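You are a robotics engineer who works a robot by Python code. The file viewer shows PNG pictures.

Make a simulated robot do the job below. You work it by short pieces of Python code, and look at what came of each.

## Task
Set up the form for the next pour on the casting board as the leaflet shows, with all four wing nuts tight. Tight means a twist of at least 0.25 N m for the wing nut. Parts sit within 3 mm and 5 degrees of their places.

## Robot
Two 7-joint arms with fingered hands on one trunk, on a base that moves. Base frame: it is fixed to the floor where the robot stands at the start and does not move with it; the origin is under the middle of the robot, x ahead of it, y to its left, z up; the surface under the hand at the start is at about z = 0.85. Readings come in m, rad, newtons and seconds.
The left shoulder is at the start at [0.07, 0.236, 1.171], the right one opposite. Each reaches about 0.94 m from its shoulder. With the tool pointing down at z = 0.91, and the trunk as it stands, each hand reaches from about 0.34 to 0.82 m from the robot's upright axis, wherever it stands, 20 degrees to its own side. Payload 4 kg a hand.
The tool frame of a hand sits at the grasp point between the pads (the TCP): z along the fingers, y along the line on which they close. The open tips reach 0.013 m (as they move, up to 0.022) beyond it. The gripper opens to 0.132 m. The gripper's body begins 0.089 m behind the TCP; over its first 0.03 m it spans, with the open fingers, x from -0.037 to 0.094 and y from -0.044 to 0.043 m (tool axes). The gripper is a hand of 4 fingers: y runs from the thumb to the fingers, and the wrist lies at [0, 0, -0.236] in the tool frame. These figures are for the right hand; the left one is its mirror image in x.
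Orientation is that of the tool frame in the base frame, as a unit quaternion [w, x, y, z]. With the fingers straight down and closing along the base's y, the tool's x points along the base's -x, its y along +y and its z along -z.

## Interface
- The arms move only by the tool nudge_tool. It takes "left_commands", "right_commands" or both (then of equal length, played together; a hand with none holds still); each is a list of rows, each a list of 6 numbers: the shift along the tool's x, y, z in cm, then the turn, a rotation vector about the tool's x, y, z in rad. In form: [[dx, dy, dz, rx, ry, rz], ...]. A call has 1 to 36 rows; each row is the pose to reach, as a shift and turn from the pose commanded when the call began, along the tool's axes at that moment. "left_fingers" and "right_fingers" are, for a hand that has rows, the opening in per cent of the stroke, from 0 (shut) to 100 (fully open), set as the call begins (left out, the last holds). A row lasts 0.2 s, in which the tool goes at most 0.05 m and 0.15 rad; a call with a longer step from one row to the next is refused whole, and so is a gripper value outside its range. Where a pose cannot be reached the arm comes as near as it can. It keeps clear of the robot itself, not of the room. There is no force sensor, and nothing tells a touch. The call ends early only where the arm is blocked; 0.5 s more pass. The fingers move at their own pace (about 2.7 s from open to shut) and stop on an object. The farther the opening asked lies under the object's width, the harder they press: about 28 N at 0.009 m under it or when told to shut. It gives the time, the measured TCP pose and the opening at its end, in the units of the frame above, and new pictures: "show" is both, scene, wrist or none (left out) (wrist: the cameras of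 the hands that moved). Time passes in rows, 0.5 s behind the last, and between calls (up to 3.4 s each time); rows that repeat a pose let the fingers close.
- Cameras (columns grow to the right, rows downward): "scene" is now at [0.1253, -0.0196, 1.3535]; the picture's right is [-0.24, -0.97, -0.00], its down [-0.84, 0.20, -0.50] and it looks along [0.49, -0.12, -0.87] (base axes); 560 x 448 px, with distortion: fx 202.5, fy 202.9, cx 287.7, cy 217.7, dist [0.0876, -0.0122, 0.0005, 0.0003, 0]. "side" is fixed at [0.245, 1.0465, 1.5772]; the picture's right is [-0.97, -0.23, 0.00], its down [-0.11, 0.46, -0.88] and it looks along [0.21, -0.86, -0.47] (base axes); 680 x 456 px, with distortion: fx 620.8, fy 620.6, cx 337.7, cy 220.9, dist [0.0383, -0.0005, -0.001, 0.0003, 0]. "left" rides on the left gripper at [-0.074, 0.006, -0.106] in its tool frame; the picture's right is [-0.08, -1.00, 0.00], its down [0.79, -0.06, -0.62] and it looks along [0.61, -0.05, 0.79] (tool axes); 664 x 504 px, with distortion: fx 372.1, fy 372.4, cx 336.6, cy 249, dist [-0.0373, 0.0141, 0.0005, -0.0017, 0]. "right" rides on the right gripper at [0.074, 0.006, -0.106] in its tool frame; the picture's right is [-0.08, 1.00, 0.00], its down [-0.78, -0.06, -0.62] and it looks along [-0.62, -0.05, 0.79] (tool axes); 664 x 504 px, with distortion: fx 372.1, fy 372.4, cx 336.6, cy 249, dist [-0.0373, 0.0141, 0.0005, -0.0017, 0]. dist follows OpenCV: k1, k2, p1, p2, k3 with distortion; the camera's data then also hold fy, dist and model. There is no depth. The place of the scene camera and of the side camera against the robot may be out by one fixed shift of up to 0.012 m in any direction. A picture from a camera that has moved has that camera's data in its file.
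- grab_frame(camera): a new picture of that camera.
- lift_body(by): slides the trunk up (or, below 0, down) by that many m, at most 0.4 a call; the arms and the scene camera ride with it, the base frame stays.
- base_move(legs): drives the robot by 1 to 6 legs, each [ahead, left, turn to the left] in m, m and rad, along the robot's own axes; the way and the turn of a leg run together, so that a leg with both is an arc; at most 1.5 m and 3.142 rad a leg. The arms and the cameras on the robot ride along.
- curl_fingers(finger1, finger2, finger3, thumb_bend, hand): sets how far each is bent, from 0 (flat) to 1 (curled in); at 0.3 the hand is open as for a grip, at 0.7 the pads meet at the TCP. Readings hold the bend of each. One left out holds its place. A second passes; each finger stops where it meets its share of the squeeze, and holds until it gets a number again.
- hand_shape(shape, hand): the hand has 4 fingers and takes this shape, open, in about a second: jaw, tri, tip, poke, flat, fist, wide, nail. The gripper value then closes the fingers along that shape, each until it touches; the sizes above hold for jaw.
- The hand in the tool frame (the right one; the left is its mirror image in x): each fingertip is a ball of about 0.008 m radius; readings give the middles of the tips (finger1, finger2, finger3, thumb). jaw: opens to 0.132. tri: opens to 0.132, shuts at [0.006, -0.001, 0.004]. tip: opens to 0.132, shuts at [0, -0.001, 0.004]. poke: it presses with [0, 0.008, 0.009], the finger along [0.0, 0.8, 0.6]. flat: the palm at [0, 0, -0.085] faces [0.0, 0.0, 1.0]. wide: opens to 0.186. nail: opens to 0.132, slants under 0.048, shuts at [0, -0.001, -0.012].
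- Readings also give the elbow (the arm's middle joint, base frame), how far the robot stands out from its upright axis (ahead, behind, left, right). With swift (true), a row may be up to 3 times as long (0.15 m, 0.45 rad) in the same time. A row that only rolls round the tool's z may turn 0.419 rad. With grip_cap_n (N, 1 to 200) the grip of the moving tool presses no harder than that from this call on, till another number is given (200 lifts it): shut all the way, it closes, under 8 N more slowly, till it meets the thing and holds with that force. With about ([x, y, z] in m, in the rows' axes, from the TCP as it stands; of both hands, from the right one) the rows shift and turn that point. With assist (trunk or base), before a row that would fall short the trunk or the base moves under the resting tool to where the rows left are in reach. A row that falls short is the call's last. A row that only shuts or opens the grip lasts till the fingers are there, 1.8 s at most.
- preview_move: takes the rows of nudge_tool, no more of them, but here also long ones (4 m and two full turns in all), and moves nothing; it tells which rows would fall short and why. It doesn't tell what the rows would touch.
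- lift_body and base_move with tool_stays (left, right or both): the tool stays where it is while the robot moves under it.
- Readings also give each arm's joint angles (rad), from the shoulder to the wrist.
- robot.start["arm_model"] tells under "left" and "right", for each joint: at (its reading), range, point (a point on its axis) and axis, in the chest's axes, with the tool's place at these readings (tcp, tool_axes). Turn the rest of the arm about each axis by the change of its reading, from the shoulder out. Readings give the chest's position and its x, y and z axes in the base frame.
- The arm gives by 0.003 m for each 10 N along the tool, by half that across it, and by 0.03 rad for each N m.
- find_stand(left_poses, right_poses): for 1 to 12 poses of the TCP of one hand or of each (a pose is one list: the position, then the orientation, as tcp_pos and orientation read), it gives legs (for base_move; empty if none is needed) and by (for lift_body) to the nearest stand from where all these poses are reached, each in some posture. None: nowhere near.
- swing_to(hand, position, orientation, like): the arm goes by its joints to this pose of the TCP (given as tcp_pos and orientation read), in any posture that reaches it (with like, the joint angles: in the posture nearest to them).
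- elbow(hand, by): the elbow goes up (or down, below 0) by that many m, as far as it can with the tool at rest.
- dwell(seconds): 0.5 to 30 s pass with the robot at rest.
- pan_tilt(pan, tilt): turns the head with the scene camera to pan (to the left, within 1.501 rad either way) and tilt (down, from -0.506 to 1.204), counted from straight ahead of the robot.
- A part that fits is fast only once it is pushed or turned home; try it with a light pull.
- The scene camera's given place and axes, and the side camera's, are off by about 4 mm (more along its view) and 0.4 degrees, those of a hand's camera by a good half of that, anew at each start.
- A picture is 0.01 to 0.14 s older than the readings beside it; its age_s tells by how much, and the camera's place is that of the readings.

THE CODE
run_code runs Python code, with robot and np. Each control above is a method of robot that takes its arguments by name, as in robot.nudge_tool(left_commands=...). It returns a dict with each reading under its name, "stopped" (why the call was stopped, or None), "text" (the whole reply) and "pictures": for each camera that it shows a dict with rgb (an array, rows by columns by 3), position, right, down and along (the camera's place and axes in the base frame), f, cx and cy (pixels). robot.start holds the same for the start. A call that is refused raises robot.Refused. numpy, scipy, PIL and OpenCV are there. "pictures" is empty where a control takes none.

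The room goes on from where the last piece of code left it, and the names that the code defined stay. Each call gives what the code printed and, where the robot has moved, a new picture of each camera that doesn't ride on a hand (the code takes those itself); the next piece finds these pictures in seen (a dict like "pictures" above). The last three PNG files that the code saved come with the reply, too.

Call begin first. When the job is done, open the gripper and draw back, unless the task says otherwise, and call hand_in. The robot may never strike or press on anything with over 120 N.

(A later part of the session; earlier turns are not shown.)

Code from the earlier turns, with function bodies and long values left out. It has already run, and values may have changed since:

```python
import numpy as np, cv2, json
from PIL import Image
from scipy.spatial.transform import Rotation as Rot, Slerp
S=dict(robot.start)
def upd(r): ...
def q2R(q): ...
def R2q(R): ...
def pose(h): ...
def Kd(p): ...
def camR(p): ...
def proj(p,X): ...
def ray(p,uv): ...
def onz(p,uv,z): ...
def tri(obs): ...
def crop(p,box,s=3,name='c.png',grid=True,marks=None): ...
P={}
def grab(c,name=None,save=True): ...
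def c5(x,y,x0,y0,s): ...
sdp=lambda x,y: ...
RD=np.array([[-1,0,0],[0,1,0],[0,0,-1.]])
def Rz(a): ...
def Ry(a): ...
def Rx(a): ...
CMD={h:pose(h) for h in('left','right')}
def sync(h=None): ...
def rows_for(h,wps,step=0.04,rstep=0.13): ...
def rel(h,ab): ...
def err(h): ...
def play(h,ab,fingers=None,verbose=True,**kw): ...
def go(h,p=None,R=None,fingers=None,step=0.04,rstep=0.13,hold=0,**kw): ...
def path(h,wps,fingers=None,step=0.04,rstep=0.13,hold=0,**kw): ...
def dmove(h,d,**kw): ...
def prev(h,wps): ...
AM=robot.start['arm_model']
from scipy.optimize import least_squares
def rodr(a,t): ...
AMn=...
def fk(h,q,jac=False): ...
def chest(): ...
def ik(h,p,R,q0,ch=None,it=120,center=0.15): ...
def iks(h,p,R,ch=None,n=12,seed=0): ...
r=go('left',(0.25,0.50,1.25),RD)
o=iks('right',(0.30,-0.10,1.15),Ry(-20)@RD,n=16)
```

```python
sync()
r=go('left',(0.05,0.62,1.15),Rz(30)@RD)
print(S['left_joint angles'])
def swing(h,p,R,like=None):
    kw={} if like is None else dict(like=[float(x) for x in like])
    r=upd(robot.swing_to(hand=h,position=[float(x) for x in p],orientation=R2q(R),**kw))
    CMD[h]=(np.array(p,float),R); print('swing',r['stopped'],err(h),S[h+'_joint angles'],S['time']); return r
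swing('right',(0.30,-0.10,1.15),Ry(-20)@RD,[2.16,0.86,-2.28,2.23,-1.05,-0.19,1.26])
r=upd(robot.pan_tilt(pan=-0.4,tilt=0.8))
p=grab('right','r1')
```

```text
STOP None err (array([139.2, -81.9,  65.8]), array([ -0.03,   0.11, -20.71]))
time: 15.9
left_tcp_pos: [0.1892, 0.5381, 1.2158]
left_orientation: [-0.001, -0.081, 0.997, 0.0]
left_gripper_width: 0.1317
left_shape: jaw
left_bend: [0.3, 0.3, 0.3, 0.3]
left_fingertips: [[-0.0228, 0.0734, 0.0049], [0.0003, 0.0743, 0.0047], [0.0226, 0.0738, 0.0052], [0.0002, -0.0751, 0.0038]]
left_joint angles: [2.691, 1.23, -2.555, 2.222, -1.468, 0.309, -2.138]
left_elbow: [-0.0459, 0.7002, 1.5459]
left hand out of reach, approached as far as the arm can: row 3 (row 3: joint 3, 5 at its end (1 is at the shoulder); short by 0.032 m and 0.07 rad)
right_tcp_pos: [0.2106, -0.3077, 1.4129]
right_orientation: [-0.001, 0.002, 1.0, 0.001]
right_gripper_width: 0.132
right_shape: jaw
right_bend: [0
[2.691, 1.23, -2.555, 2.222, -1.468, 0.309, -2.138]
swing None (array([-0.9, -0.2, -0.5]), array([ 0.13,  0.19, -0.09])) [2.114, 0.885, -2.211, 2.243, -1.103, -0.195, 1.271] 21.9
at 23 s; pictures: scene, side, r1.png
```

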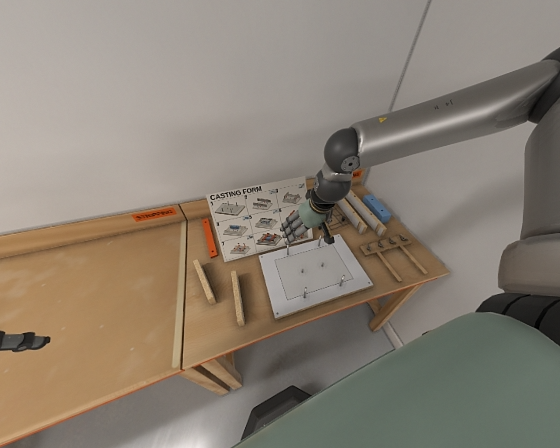

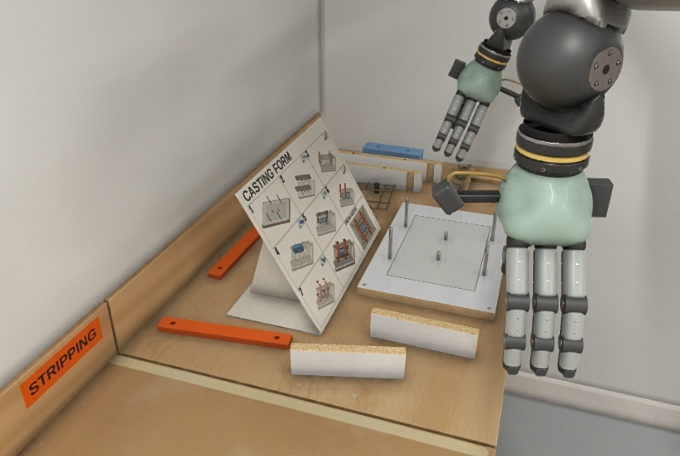

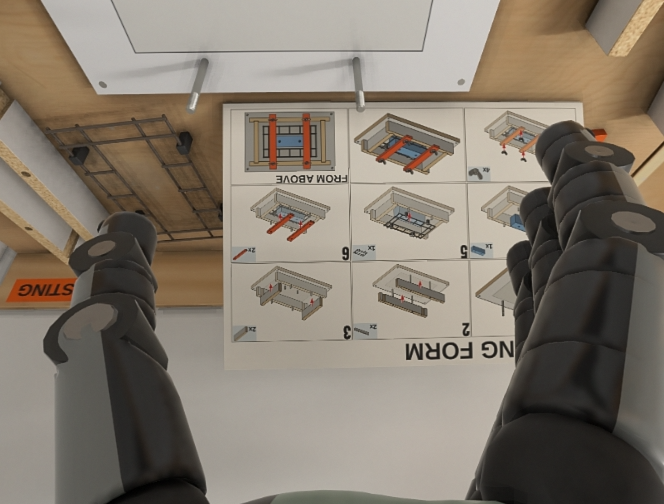

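```python
go('right',(0.44,-0.14,1.02),Ry(-20)@RD)
p=grab('right','r2',save=False)
crop(np.rot90(p['rgb'],2),(100,0,600,504),2,'a.png',grid=False)
go('right',(0.45,0.04,1.02),Ry(-20)@RD)
p=grab('right','r3',save=False)
crop(np.rot90(p['rgb'],2),(100,0,600,504),2,'b.png',grid=False)
```

```text
right at [0.44, -0.1402, 1.0174] err [ 0.  -0.2 -2.6] [ 0.02  0.3  -0.11] w 0.132 t 24.7
right at [0.4509, 0.0407, 1.0221] err [0.9 0.7 2.1] [-0.32  0.19 -0.17] w 0.132 t 26.3
at 26 s; pictures: scene, side, a.png, b.png
```

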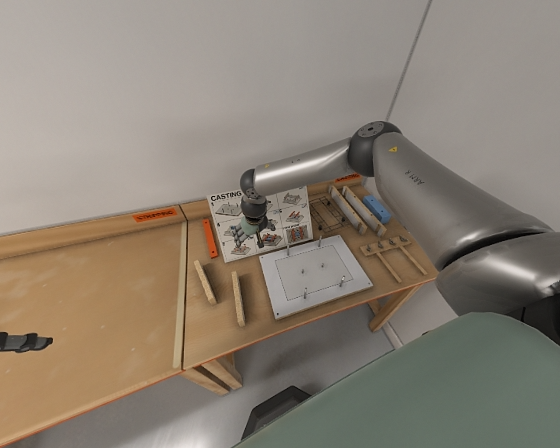

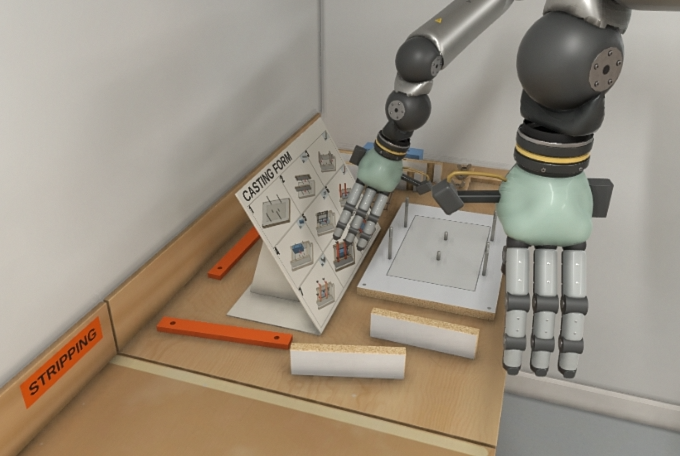

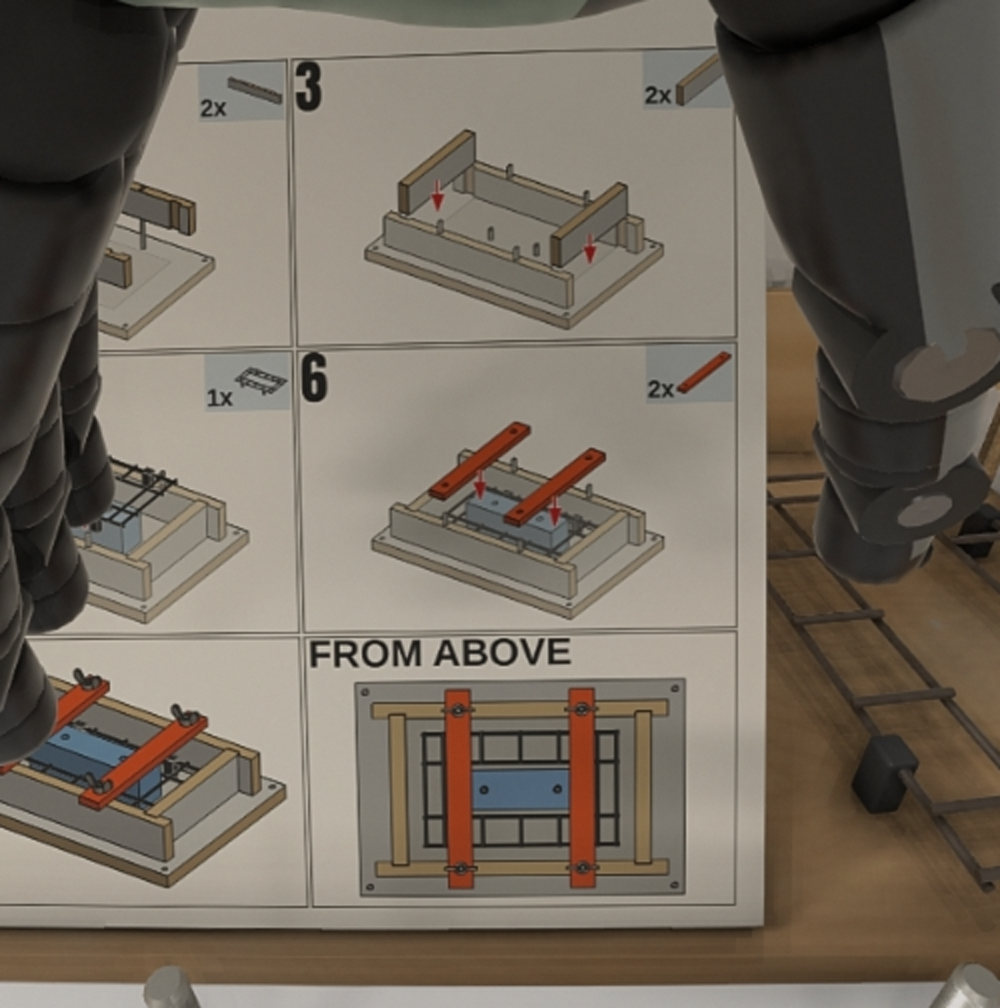

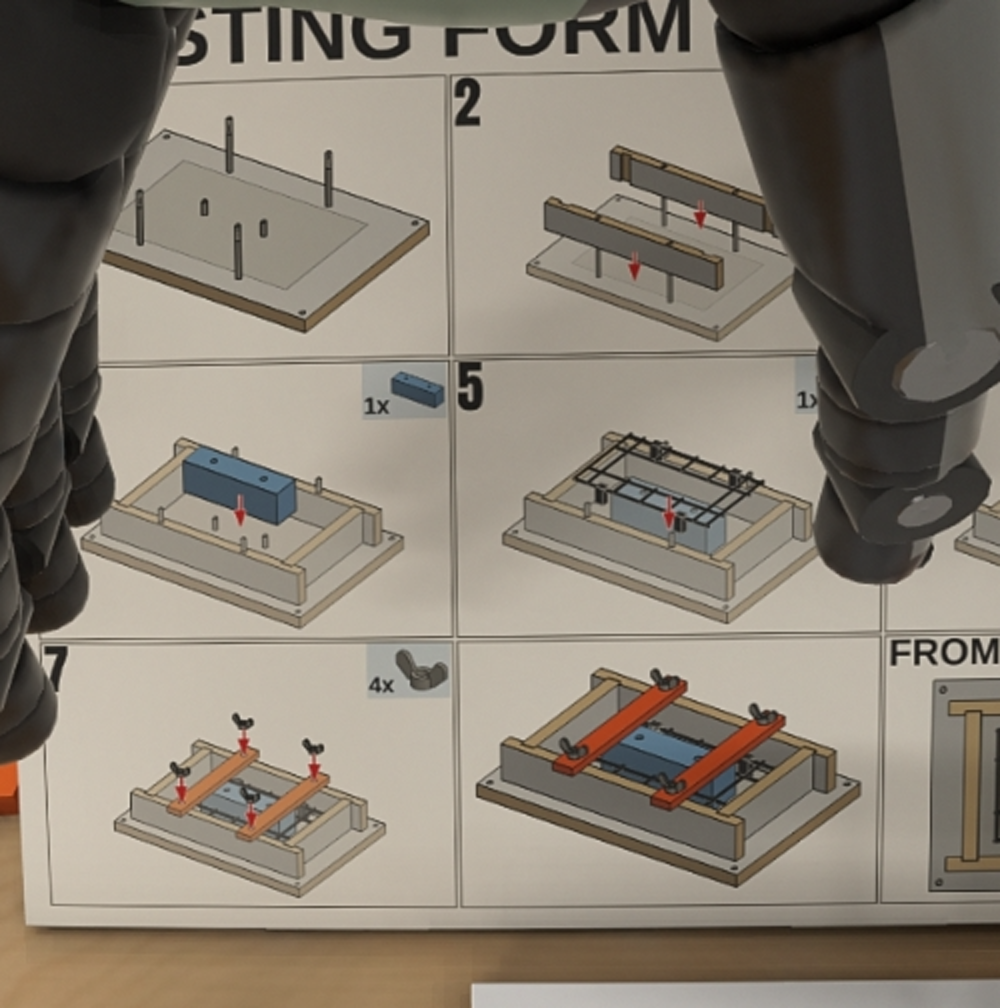

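```python
go('right',(0.33,-0.10,1.10),RD)
r=upd(robot.base_move(legs=[[0,-0.12,0]])); sync()
def look(h,name,dw=0.5,save=False):
    upd(robot.dwell(seconds=dw))
    p=grab(h,name,save=save); p['tp'],p['tR']=pose(h); p['hand']=h
    p['q']=S[h+'_joint angles']; p['base']=S['robot x, y, heading']
    return p
def mount(p):
    return p['tR'].T@(p['position']-p['tp']), camR(p)@p['tR']
views=[((0.24,-0.15,1.08),Ry(15)@RD),((0.22,-0.15,1.02),RD),((0.30,-0.20,1.08),Rz(45)@Ry(20)@RD),((0.30,-0.22,1.06),Rz(90)@Ry(15)@RD),((0.34,-0.2,1.08),Rz(135)@Ry(15)@RD),((0.36,-0.15,1.06),Rz(180)@Ry(10)@RD)]
prev('right',views)
```

```text
right at [0.3292, -0.0972, 1.1011] err [-0.8  2.8  1.1] [0.11 0.   0.11] w 0.132 t 28.0
every row is in reach
right fingertips at the last pose, as now bent (base frame): [[0.383, -0.222, 1.06], [0.361, -0.222, 1.056], [0.338, -0.222, 1.052], [0.36, -0.073, 1.056]]
at 30 s; pictures: scene, side
```

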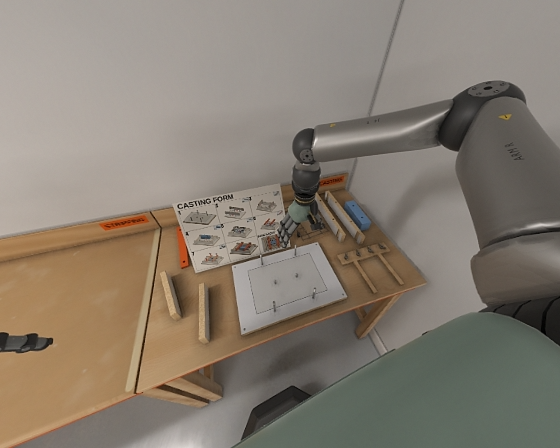

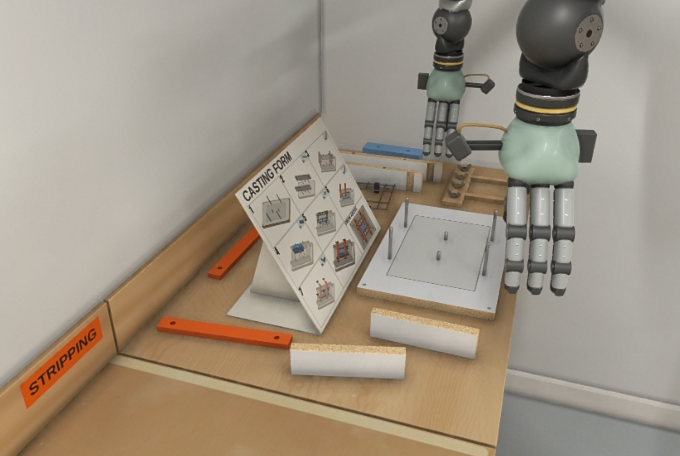

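```python
upd(robot.hand_shape(shape='wide',hand='right'))
for i,(p_,R_) in enumerate(views):
    go('right',p_,R_)
    p=look('right',f'v{i}')
    m=mount(p); print(m[0],Rot.from_matrix(m[1]).as_euler('xyz',degrees=True),err('right'))
def mosaic(names,fn,s=1,cols=2):
    ims=[P[n]['rgb'] if isinstance(n,str) else n for n in names]
    while len(ims)%cols: ims.append(np.zeros_like(ims[0]))
    M=np.vstack([np.hstack(ims[i:i+cols]) for i in range(0,len(ims),cols)])
    if s!=1: M=cv2.resize(M,None,fx=s,fy=s,interpolation=cv2.INTER_CUBIC)
    Image.fromarray(M).save(fn)
mosaic(['v0','v1','v2','v3'],'a.png'); mosaic(['v4','v5'],'b.png')
```

```text
right at [0.2376, -0.1481, 1.0797] err [-2.4  1.9 -0.3] [-0.31 -0.18  0.27] w 0.1844 t 31.7
[ 0.0737  0.0071 -0.1055] [ -3.4904  38.0048 -95.6679] (array([-0.8,  0.1,  1.1]), array([-0.21,  0.06,  0.14]))
right at [0.2195, -0.1502, 1.0206] err [-0.5 -0.2  0.6] [-0.11  0.11  0.11] w 0.1844 t 33.9
[ 0.0737  0.0068 -0.1054] [ -3.4419  38.0608 -95.5676] (array([-0.7,  0.2,  1.1]), array([-0.11,  0.11,  0.11]))
right at [0.3005, -0.1983, 1.0807] err [0.5 1.7 0.7] [-0.07 -0.33 -0.05] w 0.1844 t 36.7
[ 0.0736  0.0048 -0.1071] [ -3.334   37.888  -95.5151] (array([-1.3,  2.5, -0.7]), array([-0.07, -0.33, -0.05]))
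right at [0.2991, -0.218, 1.0606] err [-0.9  2.   0.6] [-0.11  0.16 -0.02] w 0.1844 t 39.2
[ 0.0741  0.0065 -0.1076] [ -3.4853  37.9573 -95.5718] (array([-1.1,  1.6,  0.7]), array([-0.11,  0.14, -0.18]))
right at [0.3399, -0.1974, 1.0802] err [-0.1  2.6  0.2] [ 0.09  0.16 -0.18] w 0.1844 t 41.6
[ 0.0745  0.0059 -0.1056] [ -3.5288  37.9123 -95.5033] (array([0. , 2.7, 0.4]), array([-0.13,  0.23, -0.25]))
right at [0.3605, -0.1498, 1.0596] err [ 0.5  0.2 -0.4] [-0.33  0.02 -0.14] w 0.1844 t 44.7
[ 0.075   0.0056 -0.1059] [ -3.4901  37.851  -95.5531] (array([ 0.4,  0.4, -0.1]), array([-0.33,  0.02, -0.14]))
at 45 s; pictures: scene, side, a.png, b.png
```

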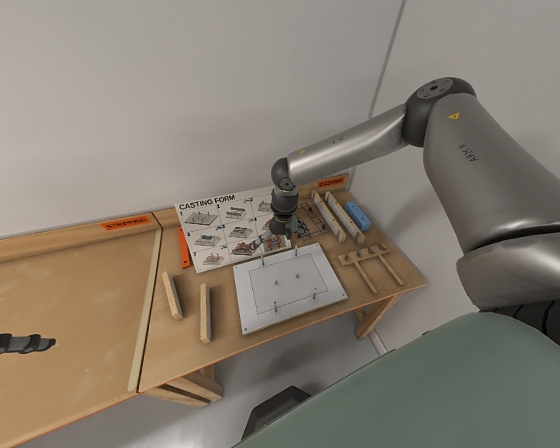

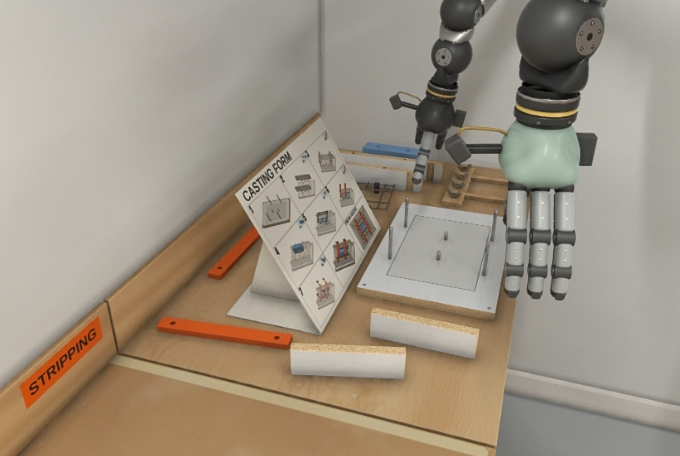

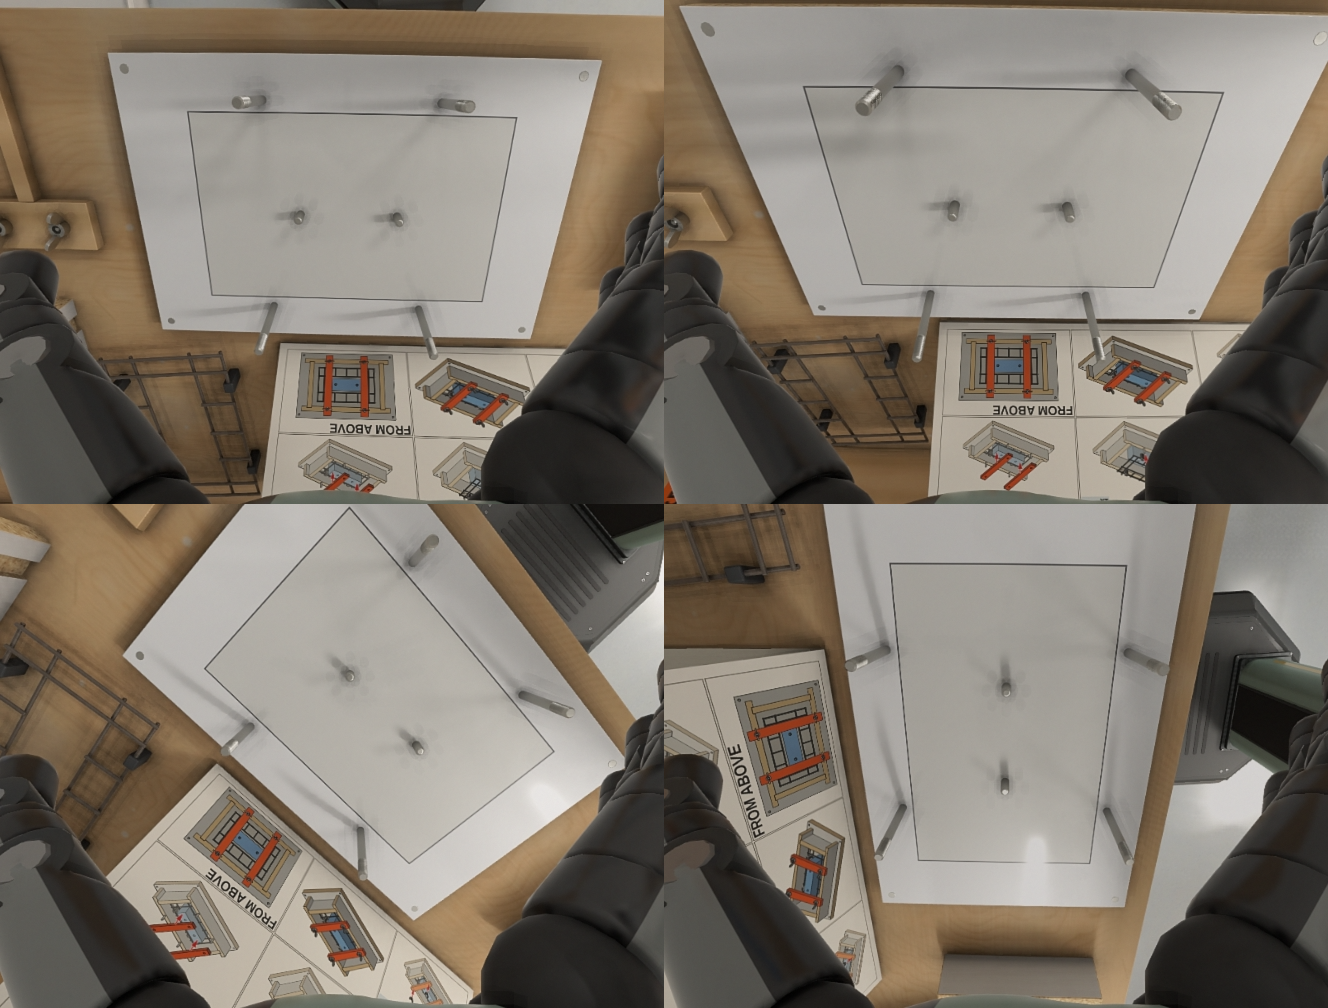

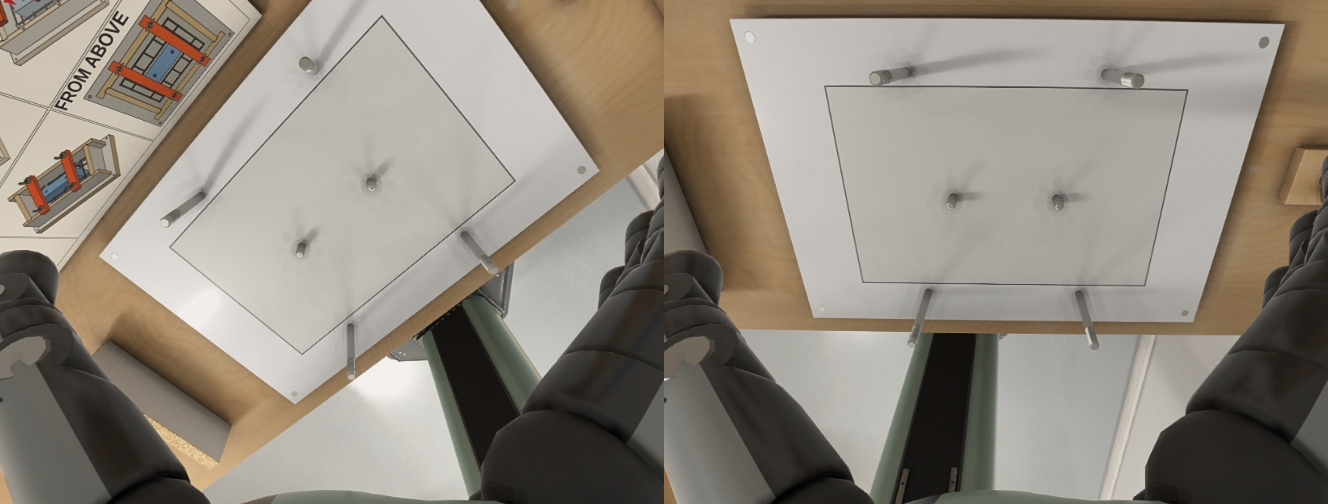

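```python
from scipy.ndimage import map_coordinates, gaussian_filter
def gray(p): return p['rgb'].astype(float).mean(2)
def undist(p,uv):
    K,d=Kd(p)
    return cv2.undistortPointsIter(np.array(uv,float).reshape(-1,1,2),K,d,None,None,(cv2.TERM_CRITERIA_COUNT|cv2.TERM_CRITERIA_EPS,50,1e-9)).reshape(-1,2)
def redist(p,n):
    K,d=Kd(p); n=np.atleast_2d(n)
    return cv2.projectPoints(np.c_[n,np.ones(len(n))],np.zeros(3),np.zeros(3),K,d)[0].reshape(-1,2)
def darkline(p,a,b,w=4,n=60):
    g=gray(p); na,nb=undist(p,[a,b]); ts=np.linspace(0.04,0.96,n)
    c=redist(p,na+(nb-na)*ts[:,None]); d=np.array(b,float)-a; d/=np.linalg.norm(d); nn=np.array([-d[1],d[0]])
    ss=np.arange(-w,w+.01,0.25); out=[]
    for x in c:
        if not(5<x[0]<658 and 5<x[1]<498): continue
        pr=np.mean([map_coordinates(g,((x+k*d+ss[:,None]*nn)[:,::-1]).T,order=3,prefilter=False) for k in(-1,0,1)],0)
        i=np.argmin(pr)
        if i<7 or i>len(ss)-8: continue
        seg=pr[i-7:i+8]; bg=np.linspace(seg[0],seg[-1],15); wv=np.clip(bg-seg,0,None)
        if wv.max()<10: continue
        out.append(x+nn*(wv*ss[i-7:i+8]).sum()/wv.sum())
    pts=undist(p,out)
    m=np.ones(len(pts),bool)
    for k in range(5):
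        c0=pts[m].mean(0); v=np.linalg.svd(pts[m]-c0)[2][1]; r=(pts-c0)@v*372; m=np.abs(r)<max(0.3,2*np.median(np.abs(r)))
    return np.r_[v,-v@c0],r[m].std()
# order: near-right, near-left, far-left, far-right
rough={'v0':[(188,112),(517,118),(482,301),(212,295)],
'v1':[(140,87),(559,93),(490,287),(198,284)],
'v2':[(349,4),(554,247),(409,359),(205,165)],
'v3':[(462,62),(426,359),(254,356),(226,60)],
'v4':[(515,181),(302,354),(170,247),(382,15)],
'v5':[(481,286),(198,282),(161,86),(524,90)]}
COR={}
for n,c in rough.items():
    p=P[n]; L=[darkline(p,c[i],c[(i+1)%4]) for i in range(4)]
    cs=[]
    for i in range(4):
        x=np.cross(L[i-1][0],L[i][0]); cs.append(redist(p,x[:2]/x[2])[0])
    COR[n]=np.array(cs); print(n,np.round(cs,1).tolist(),[round(l[1],2) for l in L])
def adj(p,x):
    q=dict(p); Rc=camR(p); dR=Rot.from_rotvec(x[3:6]).as_matrix()
    R2=dR@Rc; q['position']=p['position']+Rc.T@x[:3]; q['right'],q['down'],q['along']=R2; return q
def rect(b):
    c=np.array([[-1,-1],[-1,1],[1,1],[1,-1.]])*b[4:6]/2
    return np.c_[c,np.zeros(4)]@Rz(b[3]).T+b[:3]
def res(x):
    X=rect(x[6:]); return np.concatenate([(proj(adj(P[n],x),X)-COR[n]).ravel() for n in COR])
s=least_squares(res,np.r_[np.zeros(6),0.305,-0.15,0.87,-5,0.18,0.28],x_scale=[1e-3]*9+[0.1,1e-3,1e-3])
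print(s.x, s.fun.std()); print(s.fun.reshape(6,8).round(1))
print('sd',np.sqrt(np.diag(np.linalg.inv(s.jac.T@s.jac)))*s.fun.std())
```

```text
v0 [[187.4, 111.3], [516.1, 117.2], [481.4, 301.2], [211.7, 294.6]] [np.float64(0.1), np.float64(0.06), np.float64(0.11), np.float64(0.07)]
v1 [[139.4, 86.4], [558.7, 92.3], [489.3, 287.0], [197.9, 284.2]] [np.float64(0.11), np.float64(0.05), np.float64(0.11), np.float64(0.05)]
v2 [[348.9, 3.1], [553.5, 247.1], [408.7, 359.1], [204.3, 164.2]] [np.float64(0.04), np.float64(0.04), np.float64(0.06), np.float64(0.03)]
v3 [[461.9, 61.4], [425.1, 358.9], [253.9, 355.9], [225.7, 59.1]] [np.float64(0.08), np.float64(0.1), np.float64(0.08), np.float64(0.05)]
v4 [[514.6, 180.5], [301.7, 353.9], [169.3, 246.8], [381.3, 15.4]] [np.float64(0.04), np.float64(0.04), np.float64(0.05), np.float64(0.03)]
v5 [[480.1, 285.4], [198.5, 281.7], [160.5, 85.8], [523.1, 89.7]] [np.float64(0.11), np.float64(0.05), np.float64(0.11), np.float64(0.03)]
[ 0.0009 -0.0003  0.0079 -0.001   0.001   0.0011  0.3029 -0.1467  0.8696 -4.8827  0.1754  0.2725] 0.4835155183347757
[[ 0.7  0.3 -0.1  0.2  0.2  0.   0.6  0.3]
 [-0.5 -0.2  0.4  0.1  0.2  0.7 -0.4  0.6]
 [ 0.3  0.4 -0.  -0.   0.2  0.2  0.3  0.3]
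 [-0.5 -1.  -0.3 -1.2 -0.1 -1.4  0.  -1.2]
 [ 0.1  0.3  0.4  0.5  0.4  0.3  0.2  0.6]
 [-0.4  0.2 -0.4  0.4 -0.3 -0.2 -0.6  0.1]]
sd [0.0008 0.0009 0.0017 0.0018 0.0027 0.0045 0.0001 0.0001 0.0009 0.2832 0.001  0.0015]
at 45 s; pictures: none, as the robot has not moved
```

```python
BRD=np.array([0.3029,-0.1467,0.865,-4.88,0.18,0.28])
def findrect(p,b=None,w=5):
    c=proj(p,rect(BRD if b is None else b))
    for it in range(2):
        L=[darkline(p,c[i],c[(i+1)%4],w=w if it==0 else 4) for i in range(4)]
        c=np.array([redist(p,(lambda x:x[:2]/x[2])(np.cross(L[i-1][0],L[i][0])))[0] for i in range(4)])
    return c,[round(float(l[1]),2) for l in L]
views2=[((0.36,-0.15,1.22),Rz(170)@Ry(15)@RD),((0.33,-0.25,1.22),Rz(100)@Ry(10)@RD),((0.30,-0.33,1.08),Rz(90)@RD),((0.27,-0.25,1.20),Rz(40)@Ry(10)@RD),((0.26,-0.12,1.20),Rz(0)@Ry(15)@RD),((0.26,-0.05,1.08),Rz(-40)@Ry(10)@RD)]
prev('right',views2)
for i,(p_,R_) in enumerate(views2):
    r=go('right',p_,R_)
    n=f'v{i+6}'; p=look('right',n)
    try:
        c,q=findrect(p,w=7); COR[n]=c; print(n,q)
    except Exception as e: print(n,e)
mosaic(['v6','v7','v8','v9','v10','v11'],'a.png',s=0.66,cols=3)
```

```text
right hand would fall short: row 6 (row 6: joint 3, 7 at its end (1 is at the shoulder); short by 0.023 m and 0.942 rad; another posture of the arm reaches the last pose; with assist the robot looks for a place from which the rows are in reach)
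right fingertips at the last pose, as now bent (base frame): [[0.309, 0.043, 1.096], [0.326, 0.028, 1.092], [0.344, 0.013, 1.088], [0.196, -0.129, 1.096]]
right at [0.3633, -0.1457, 1.2183] err [ 3.3  4.3 -1.7] [-0.19  0.14  0.14] w 0.1844 t 46.6
v6 [0.13, 0.05, 0.09, 0.09]
right at [0.3302, -0.2481, 1.2206] err [0.2 1.9 0.6] [-0.27  0.04  0.01] w 0.1844 t 49.7
v7 [0.06, 0.1, 0.1, 0.03]
right at [0.2986, -0.3273, 1.0821] err [-1.4  2.7  2.1] [-0.32 -0.    0.08] w 0.1844 t 52.2
v8 [0.07, 0.11, 0.09, 0.04]
right at [0.2711, -0.2474, 1.1995] err [ 1.1  2.6 -0.5] [-0.19 -0.18  0.17] w 0.1844 t 55.2
v9 [0.02, 0.02, 0.02, 0.01]
right at [0.2591, -0.118, 1.2016] err [-0.9  2.   1.6] [-0.14 -0.05 -0.21] w 0.1844 t 57.5
v10 [0.08, 0.09, 0.15, 0.09]
right at [0.2625, -0.0467, 1.0809] err [2.5 3.3 0.9] [-0.09  0.28  0.35] w 0.1844 t 60.3
v11 [0.02, 0.01, 0.03, 0.02]
at 61 s; pictures: scene, side, a.png
```

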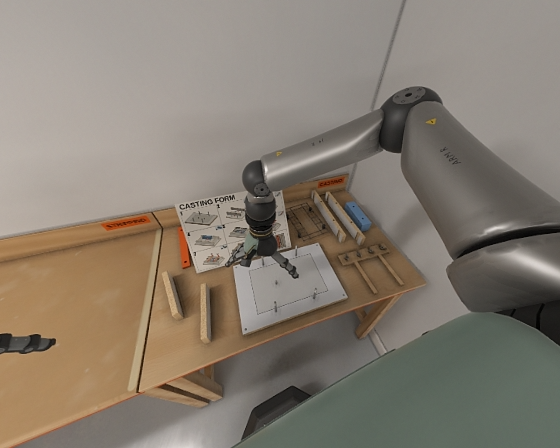

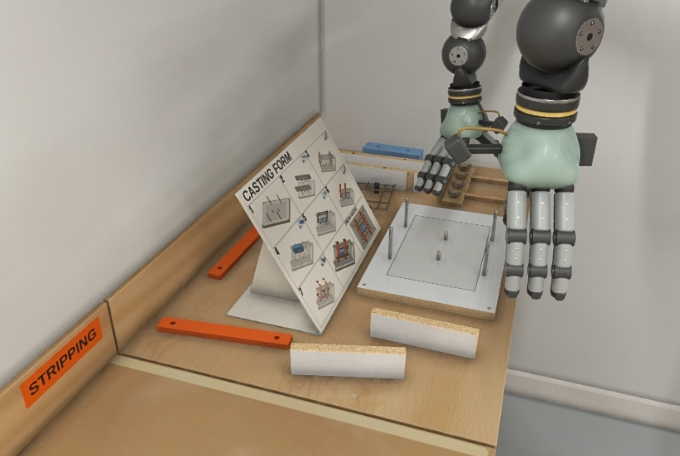

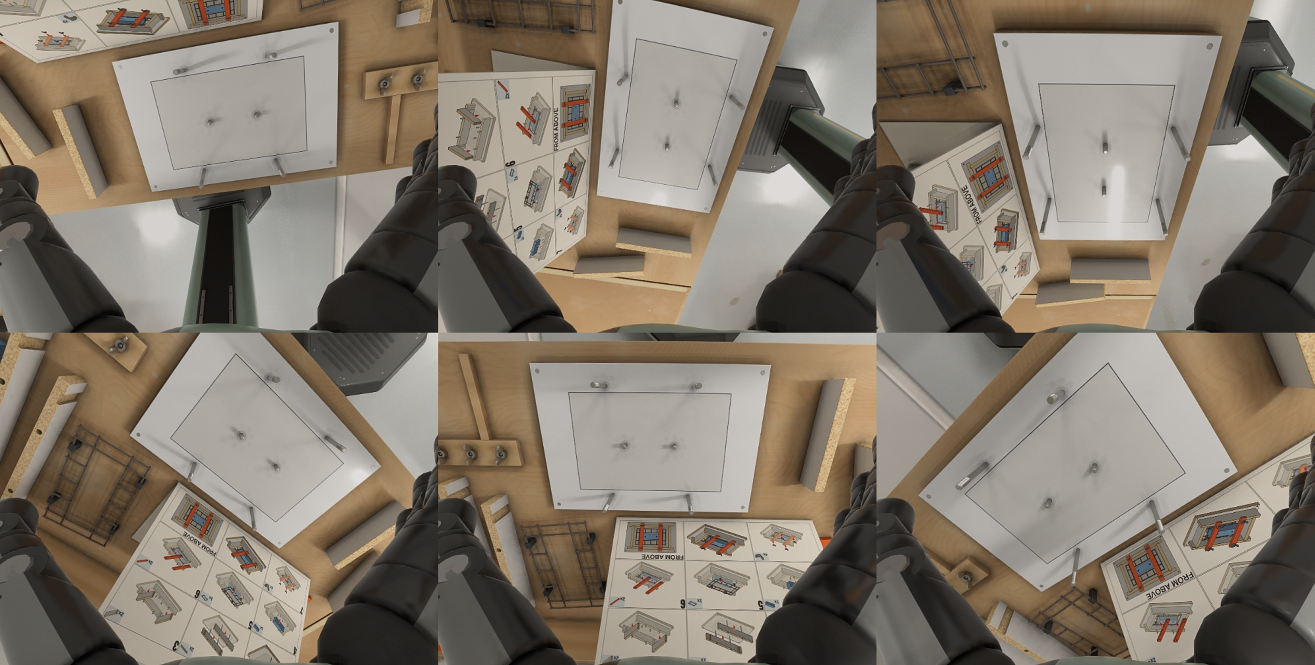

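```python
s=least_squares(res,np.r_[np.zeros(6),0.305,-0.15,0.87,-5,0.18,0.28],x_scale=[1e-3]*9+[0.1,1e-3,1e-3])
print(s.x, s.fun.std()); print(s.fun.reshape(-1,8).round(1))
print('sd',np.sqrt(np.diag(np.linalg.inv(s.jac.T@s.jac)))*s.fun.std())
xx=s.x.copy()
for n in COR:
    pa=adj(P[n],xx)
    f=lambda y:(proj(adj(pa,y),rect(xx[6:]))-COR[n]).ravel()
    t=least_squares(f,np.zeros(6),x_scale=1e-3)
    pb=adj(pa,t.x)
    print(n,((pb['position']-pa['position'])*1000).round(1),np.degrees(Rot.from_matrix(camR(pb).T@camR(pa)).as_rotvec()).round(2),t.fun.std().round(2), (mount(P[n])[0]*1000).round(1))
```

```text
[ 0.0007 -0.0003  0.0039 -0.0012  0.0008  0.0012  0.3028 -0.1466  0.868  -4.8731  0.1784  0.2772] 0.5261753514907188
[[ 0.5 -0.   0.2 -0.1  0.4  0.   0.5  0.3]
 [-0.3 -0.7  0.4 -0.4  0.2  0.3 -0.2  0.2]
 [-0.2  0.6 -0.3  0.2 -0.1  0.6 -0.3  0.5]
 [-0.2 -1.3 -0.1 -1.3 -0.  -1.4  0.2 -1.5]
 [ 0.5  0.5  0.5  0.7  0.4  0.5  0.5  0.5]
 [-0.4  0.4 -0.5  0.7 -0.4  0.1 -0.6  0.4]
 [-0.5 -0.4 -0.3 -0.4 -0.4 -0.6 -0.6 -0.6]
 [ 0.8  0.1  0.5  0.1  0.4 -0.   0.8 -0.2]
 [-0.5  0.4 -0.4  0.4 -0.4  0.4 -0.2  0.2]
 [-0.6  0.2 -1.  -0.  -0.7 -0.1 -0.5  0. ]
 [ 1.1  0.1  0.2 -0.3  0.6 -0.8  1.2  0. ]
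 [ 0.2  0.4  0.   0.8 -0.3  0.3  0.1  0.4]]
sd [0.0005 0.0006 0.001  0.001  0.0014 0.0022 0.0001 0.0001 0.0007 0.1368 0.0004 0.0006]
v0 [-0.8  0.9 -0.3] [-0.09 -0.15  0.02] 0.06 [  73.7    7.1 -105.5]
v1 [-1.   0.1  0. ] [-0.   -0.15 -0.03] 0.05 [  73.7    6.8 -105.4]
v2 [-0.8  0.1  0. ] [-0.   -0.21  0.01] 0.03 [  73.6    4.8 -107.1]
v3 [ 0.1 -1.1 -0.9] [ 0.01  0.03 -0.03] 0.04 [  74.1    6.5 -107.6]
v4 [-0.  -0.8 -0. ] [0.13 0.1  0.01] 0.06 [  74.5    5.9 -105.6]
v5 [ 0.8 -0.8 -0.2] [ 0.18  0.19 -0.05] 0.07 [  75.     5.6 -105.9]
v6 [ 1.6 -0.3 -0.7] [ 0.08  0.11 -0.01] 0.06 [  74.9    7.2 -106.1]
v7 [-0.8 -0.7 -0. ] [ 0.06  0.02 -0.06] 0.03 [  73.8    4.3 -104.4]
v8 [ 0.  -0.5 -0.7] [ 0.16 -0.03 -0.05] 0.02 [  73.5    6.1 -105.6]
v9 [-0.9  0.1 -0.8] [-0.06 -0.18 -0.06] 0.02 [  74.2    7.3 -105.8]
v10 [-0.8  2.9 -1.9] [-0.26 -0.1   0.12] 0.07 [  74.2    5.3 -106.6]
v11 [ 0.   0.6 -0.9] [-0.16 -0.06 -0.  ] 0.06 [  74.5    5.2 -106.1]
at 61 s; pictures: none, as the robot has not moved
```

```python
names=list(COR)
M0p=np.mean([mount(P[n])[0] for n in names],0); M0R=Rot.from_matrix([mount(P[n])[1] for n in names]).mean().as_matrix()
print(M0p,M0R)
def campose(p,tp,tR,Mp,MR):
    q=dict(p); q['position']=tp+tR@Mp; q['right'],q['down'],q['along']=MR@tR.T; return q
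def toolest(p,Mp0=None,MR0=None):
    # average of tool pose from tcp reading and from the camera's given place
    Mp0=M0p if Mp0 is None else Mp0; MR0=M0R if MR0 is None else MR0
    R2=(MR0.T@camR(p)).T
    R=Rot.from_matrix([R2,p['tR']]).mean([3,1]).as_matrix()
    return (p['tp']+p['position']-R@Mp0)/2,R
def res2(x,fix):
    Mp=M0p+x[:3]; MR=Rot.from_rotvec(x[3:6]).as_matrix()@M0R
    b=x[6:12].copy(); out=[x[:3]/0.003,x[3:6]/0.006]
    if fix: out.append((b[4:]-[0.18,0.28])/1e-5)
    X=rect(b)
    for i,n in enumerate(names):
        y=x[12+6*i:18+6*i]; tp,tR=toolest(P[n])
        q=campose(P[n],tp+y[:3],Rot.from_rotvec(y[3:]).as_matrix()@tR,Mp,MR)
        out+= [(proj(q,X)-COR[n]).ravel()/0.08,y[:3]/0.0004,y[3:]/0.0007]
    return np.concatenate(out)
for fix in (False,True):
    s=least_squares(res2,np.r_[np.zeros(6),xx[6:],np.zeros(6*len(names))],x_scale=1e-3,args=(fix,))
    print(s.x[:12],s.cost*2,len(s.fun)-len(s.x)); print(np.sqrt(np.diag(np.linalg.inv(s.jac.T@s.jac)))[:12])
print((s.x[12:].reshape(-1,6)*1000).round(1))
```

```text
[ 0.0741  0.006  -0.106 ] [[-0.0769  0.997   0.0002]
 [-0.7845 -0.0604 -0.6172]
 [-0.6154 -0.0476  0.7868]]
[-0.0006  0.0015  0.0025  0.001   0.0027  0.0003  0.3024 -0.1466  0.868  -4.9596  0.1791  0.2785] 73.90375955709466 90
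[0.0004 0.0004 0.0012 0.0003 0.0011 0.002  0.0001 0.0001 0.0011 0.1308 0.0003 0.0005]
[ 0.0005  0.0015  0.0009  0.0011  0.0027  0.0004  0.3023 -0.1466  0.8679 -4.9519  0.18    0.28  ] 85.88219160528146 92
[0.0003 0.0004 0.0011 0.0003 0.0011 0.002  0.0001 0.0001 0.0011 0.1306 0.     0.    ]
[[ 0.   0.5 -0.4  0.3  0.2  0.3]
 [ 0.1  0.  -0.1  0.5  0.  -0.1]
 [ 0.9 -0.4  0.4  0.1 -0.5  0.2]
 [-0.3 -0.6 -0.5 -0.9  0.8 -0.3]
 [-0.6  0.  -0.1  0.2  0.3  0.6]
 [-0.4  0.7 -0.1  1.   0.1 -0.3]
 [ 0.3 -0.1  0.9 -0.1 -0.3  0.1]
 [-0.3 -0.3  0.5 -0.1  0.5 -0.8]
 [ 0.1  0.  -0.4  0.8 -0.1 -0.5]
 [ 0.2 -0.5  0.4 -0.2 -0.3 -0.9]
 [-0.1  0.8 -0.1  0.1  0.4  1.8]
 [-0.  -0.2 -0.5 -0.3  0.1 -0.2]]
at 61 s; pictures: none, as the robot has not moved
```

```python
def res3(x):
    r=res2(x,False); return np.r_[r,(x[10:12]-[0.179,0.279])/2e-4,(x[8]-0.868)/5e-4]
s=least_squares(res3,s.x,x_scale=1e-3); print(s.x[:12],s.cost*2)
MP={'right':M0p+s.x[:3]}; MR={'right':Rot.from_rotvec(s.x[3:6]).as_matrix()@M0R}
M0={'right':(M0p,M0R)}
BRD=s.x[6:12].copy()
C={}
for i,n in enumerate(names):
    y=s.x[12+6*i:18+6*i]; tp,tR=toolest(P[n]); C[n]=campose(P[n],tp+y[:3],Rot.from_rotvec(y[3:]).as_matrix()@tR,MP['right'],MR['right'])
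def cal(p):
    h=p['hand']; tp,tR=toolest(p,*M0[h]); q=campose(p,tp,tR,MP[h],MR[h]); q['tp'],q['tR']=tp,tR; return q
RB=Rz(BRD[3]); OB=BRD[:3].copy()
def B2W(x): return np.array(x,float)@RB.T+OB
def W2B(x): return (np.array(x,float)-OB)@RB
def circ(c,r,n=24,R=np.eye(3)):
    t=np.linspace(0,2*np.pi,n+1); return np.array(c)+np.c_[r*np.cos(t),r*np.sin(t),0*t]@R.T
def overlay(p,box,s,polys,name=None,col=(255,0,0),grid=True):
    c=crop(p,box,s,None,grid=grid)
    for poly in polys:
        poly=np.atleast_2d(poly)
        if len(poly)==2: poly=np.linspace(poly[0],poly[1],12)
        uv=(proj(p,poly)-np.array(box[:2])+0.5)*s-0.5
        if np.abs(uv).max()>2e4: continue
        if len(uv)==1: cv2.drawMarker(c,tuple(int(round(a)) for a in uv[0]),col,cv2.MARKER_CROSS,7,1)
        else: cv2.polylines(c,[np.round(uv*16).astype(np.int32)],False,col,1,cv2.LINE_AA,4)
    if name: Image.fromarray(c).save(name)
    return c
def around(p,X,half,s,polys=(),grid=False):
    u=proj(p,X)[0]; H,W=p['rgb'].shape[:2]
    x0=int(np.clip(round(u[0])-half,0,W-2*half)); y0=int(np.clip(round(u[1])-half,0,H-2*half))
    return overlay(p,(x0,y0,x0+2*half,y0+2*half),s,polys,grid=grid)
ST=[(-0.099,-0.075),(-0.099,0.075),(0.099,0.075),(0.099,-0.075)]
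ims=[]
for n in ('v1','v5','v3'):
    for a,b in ST:
        ims.append(around(C[n],B2W([a,b,0.05]),42,4,[circ(B2W([a,b,0]),0.004),circ(B2W([a,b,0.08]),0.004)]))
mosaic(ims,'a.png',cols=4)
ims=[]
for n in ('v1','v5','v3','v8'):
    for b in (-0.045,0.045):
        ims.append(around(C[n],B2W([0,b,0.01]),21,8,[circ(B2W([0,b,0]),0.004),circ(B2W([0,b,0.02]),0.004)]))
mosaic(ims,'b.png',cols=4)
```

```text
[-0.0004  0.0015  0.0022  0.001   0.0027  0.0003  0.3024 -0.1466  0.868  -4.9581  0.1793  0.2788] 77.00270422012949
at 61 s; pictures: a.png, b.png
```

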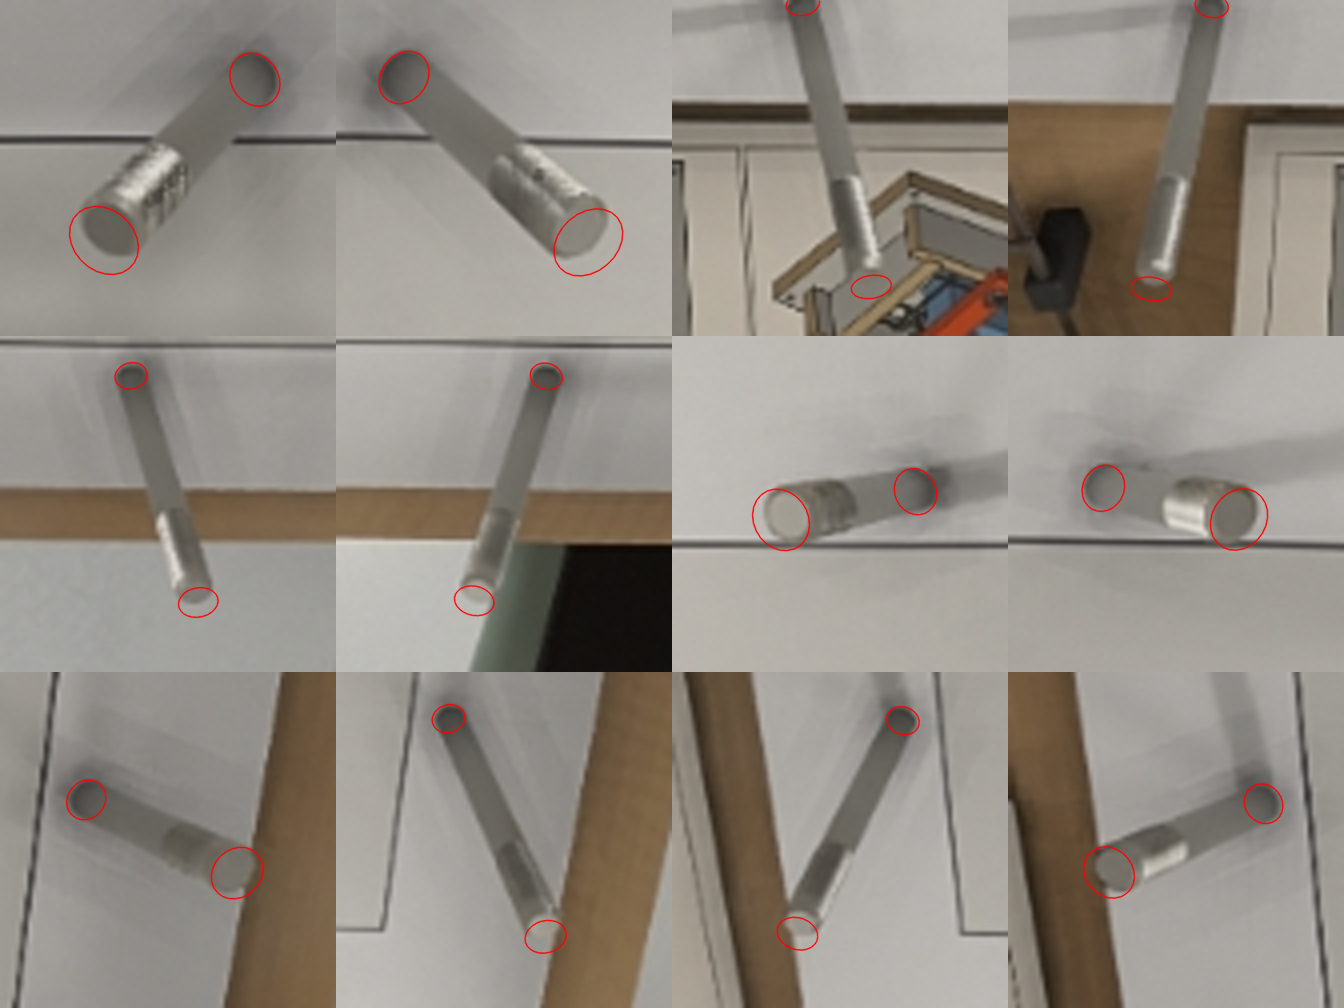

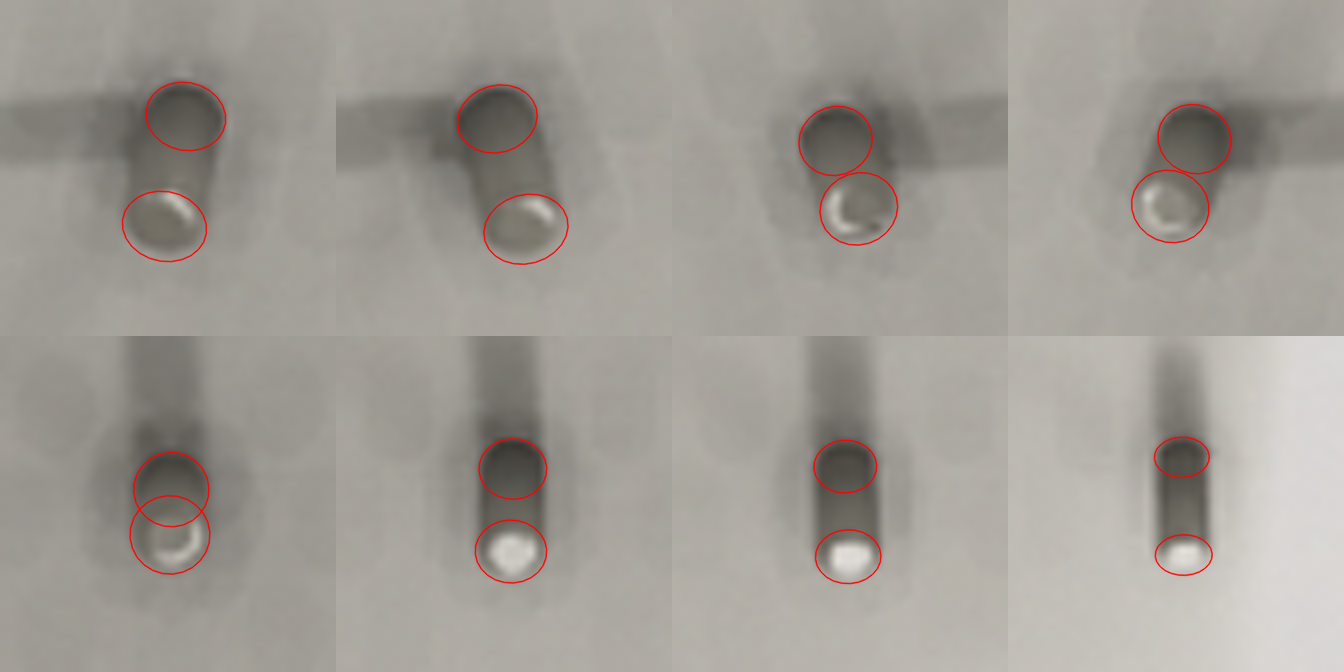

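```python
def chestat(x,y,th,z): return (np.array([x+0.005*np.cos(th),y+0.005*np.sin(th),z]),Rz(np.degrees(th)))
QR=np.array([1.6,0.6,-2.0,1.7,-1.1,0.0,0.0])
def check(h,poses,ch,q0=None):
    out=[]
    for p,R in poses:
        best=None
        for q7 in (-1.8,0,1.8):
            q=(QR if q0 is None else np.array(q0)).copy(); q[6]=q7
            o=ik(h,p,R,q,ch,it=50)
            if o[1]<0.003 and (best is None or o[2]>best[2]): best=o
            if best is not None and best[2]>0.25: break
        out.append(best)
    return out
poses=[((0.56,-0.49,0.885),Rz(-5)@RD),((0.56,-0.49,1.05),Rz(-5)@RD),((0.53,-0.56,0.885),Rz(176)@RD),((0.49,-0.63,0.885),Rz(-6)@RD),(B2W([0.099,0,0.035]),Rz(85)@RD),(B2W([-0.099,0,0.035]),Rz(85)@RD),(B2W([-0.099,0,0.15]),Rz(85)@RD)]
for b in [(-0.1,-0.05,0),(-0.1,-0.15,0),(-0.05,0,-0.3),(-0.1,-0.1,-0.2),(-0.15,-0.15,0),(-0.05,0.05,-0.3),(-0.15,-0.2,0)]:
  for z in (1.3,1.4):
    o=check('right',poses,chestat(*b,z))
    print(b,z,[None if a is None else (round(float(a[2]),2),round(float(a[0][3]),1),round(float(a[3][1]),2)) for a in o])
print(onz(P['right0'],[(178,301),(70,0)],0.85))
```

```text
(-0.1, -0.05, 0) 1.3 [(0.22, 0.6, -0.43), (0.06, 0.8, -0.44), (0.19, 0.8, -0.48), (0.22, 0.6, -0.5), (0.28, 1.7, -0.4), (0.15, 2.4, -0.38), (0.01, 2.5, -0.39)]
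(-0.1, -0.05, 0) 1.4 [(0.11, 0.4, -0.39), (0.15, 0.7, -0.45), (0.07, 0.5, -0.44), (0.18, 0.3, -0.46), (0.29, 1.6, -0.39), (0.27, 2.1, -0.39), (0.12, 2.4, -0.37)]
(-0.1, -0.15, 0) 1.3 [(0.22, 0.9, -0.53), (0.11, 1.0, -0.53), (0.35, 1.0, -0.58), (0.22, 1.0, -0.63), (0.29, 1.6, -0.41), (0.32, 2.2, -0.37), (0.23, 2.3, -0.38)]
(-0.1, -0.15, 0) 1.4 [(0.3, 0.4, -0.47), (0.18, 1.0, -0.54), (0.34, 0.8, -0.54), (0.31, 0.8, -0.6), (0.28, 1.4, -0.4), (0.27, 2.0, -0.38), (0.33, 2.2, -0.37)]
(-0.05, 0, -0.3) 1.3 [None, None, None, None, (0.3, 1.7, -0.38), (0.15, 2.4, -0.39), (0.01, 2.5, -0.39)]
(-0.05, 0, -0.3) 1.4 [None, None, None, None, (0.29, 1.5, -0.38), (0.27, 2.1, -0.4), (0.13, 2.4, -0.39)]
(-0.1, -0.1, -0.2) 1.3 [None, None, (0.03, 0.6, -0.47), (0.3, 0.5, -0.51), (0.28, 1.5, -0.39), (0.32, 2.1, -0.38), (0.26, 2.3, -0.4)]
(-0.1, -0.1, -0.2) 1.4 [None, (0.06, 0.5, -0.42), None, None, (0.26, 1.2, -0.38), (0.27, 1.9, -0.39), (0.33, 2.2, -0.38)]
(-0.15, -0.15, 0) 1.3 [(0.06, 0.4, -0.44), (0.03, 0.6, -0.45), (0.17, 0.6, -0.51), (0.22, 0.6, -0.56), (0.27, 1.4, -0.39), (0.32, 2.0, -0.39), (0.36, 2.2, -0.4)]
(-0.15, -0.15, 0) 1.4 [None, (0.16, 0.5, -0.45), None, (0.21, 0.4, -0.51), (0.26, 1.1, -0.38), (0.28, 1.8, -0.39), (0.33, 2.1, -0.39)]
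(-0.05, 0.05, -0.3) 1.3 [None, None, None, None, (0.29, 1.7, -0.37), (0.11, 2.4, -0.4), None]
(-0.05, 0.05, -0.3) 1.4 [None, None, None, None, (0.29, 1.5, -0.36), (0.26, 2.2, -0.41), (0.08, 2.4, -0.4)]
(-0.15, -0.2, 0) 1.3 [(0.18, 0.4, -0.47), (0.15, 0.6, -0.48), (0.28, 0.7, -0.55), (0.22, 0.8, -0.62), (0.25, 1.2, -0.39), (0.32, 1.9, -0.39), (0.37, 2.0, -0.4)]
(-0.15, -0.2, 0) 1.4 [None, (0.23, 0.5, -0.48), (0.07, 0.4, -0.5), (0.34, 0.4, -0.56), (0.26, 1.0, -0.37), (0.27, 1.7, -0.39), (0.33, 1.9, -0.39)]
[[ 0.7319 -0.7239  0.85  ]
 [ 0.3454 -0.6907  0.85  ]]
at 61 s; pictures: none, as the robot has not moved
```

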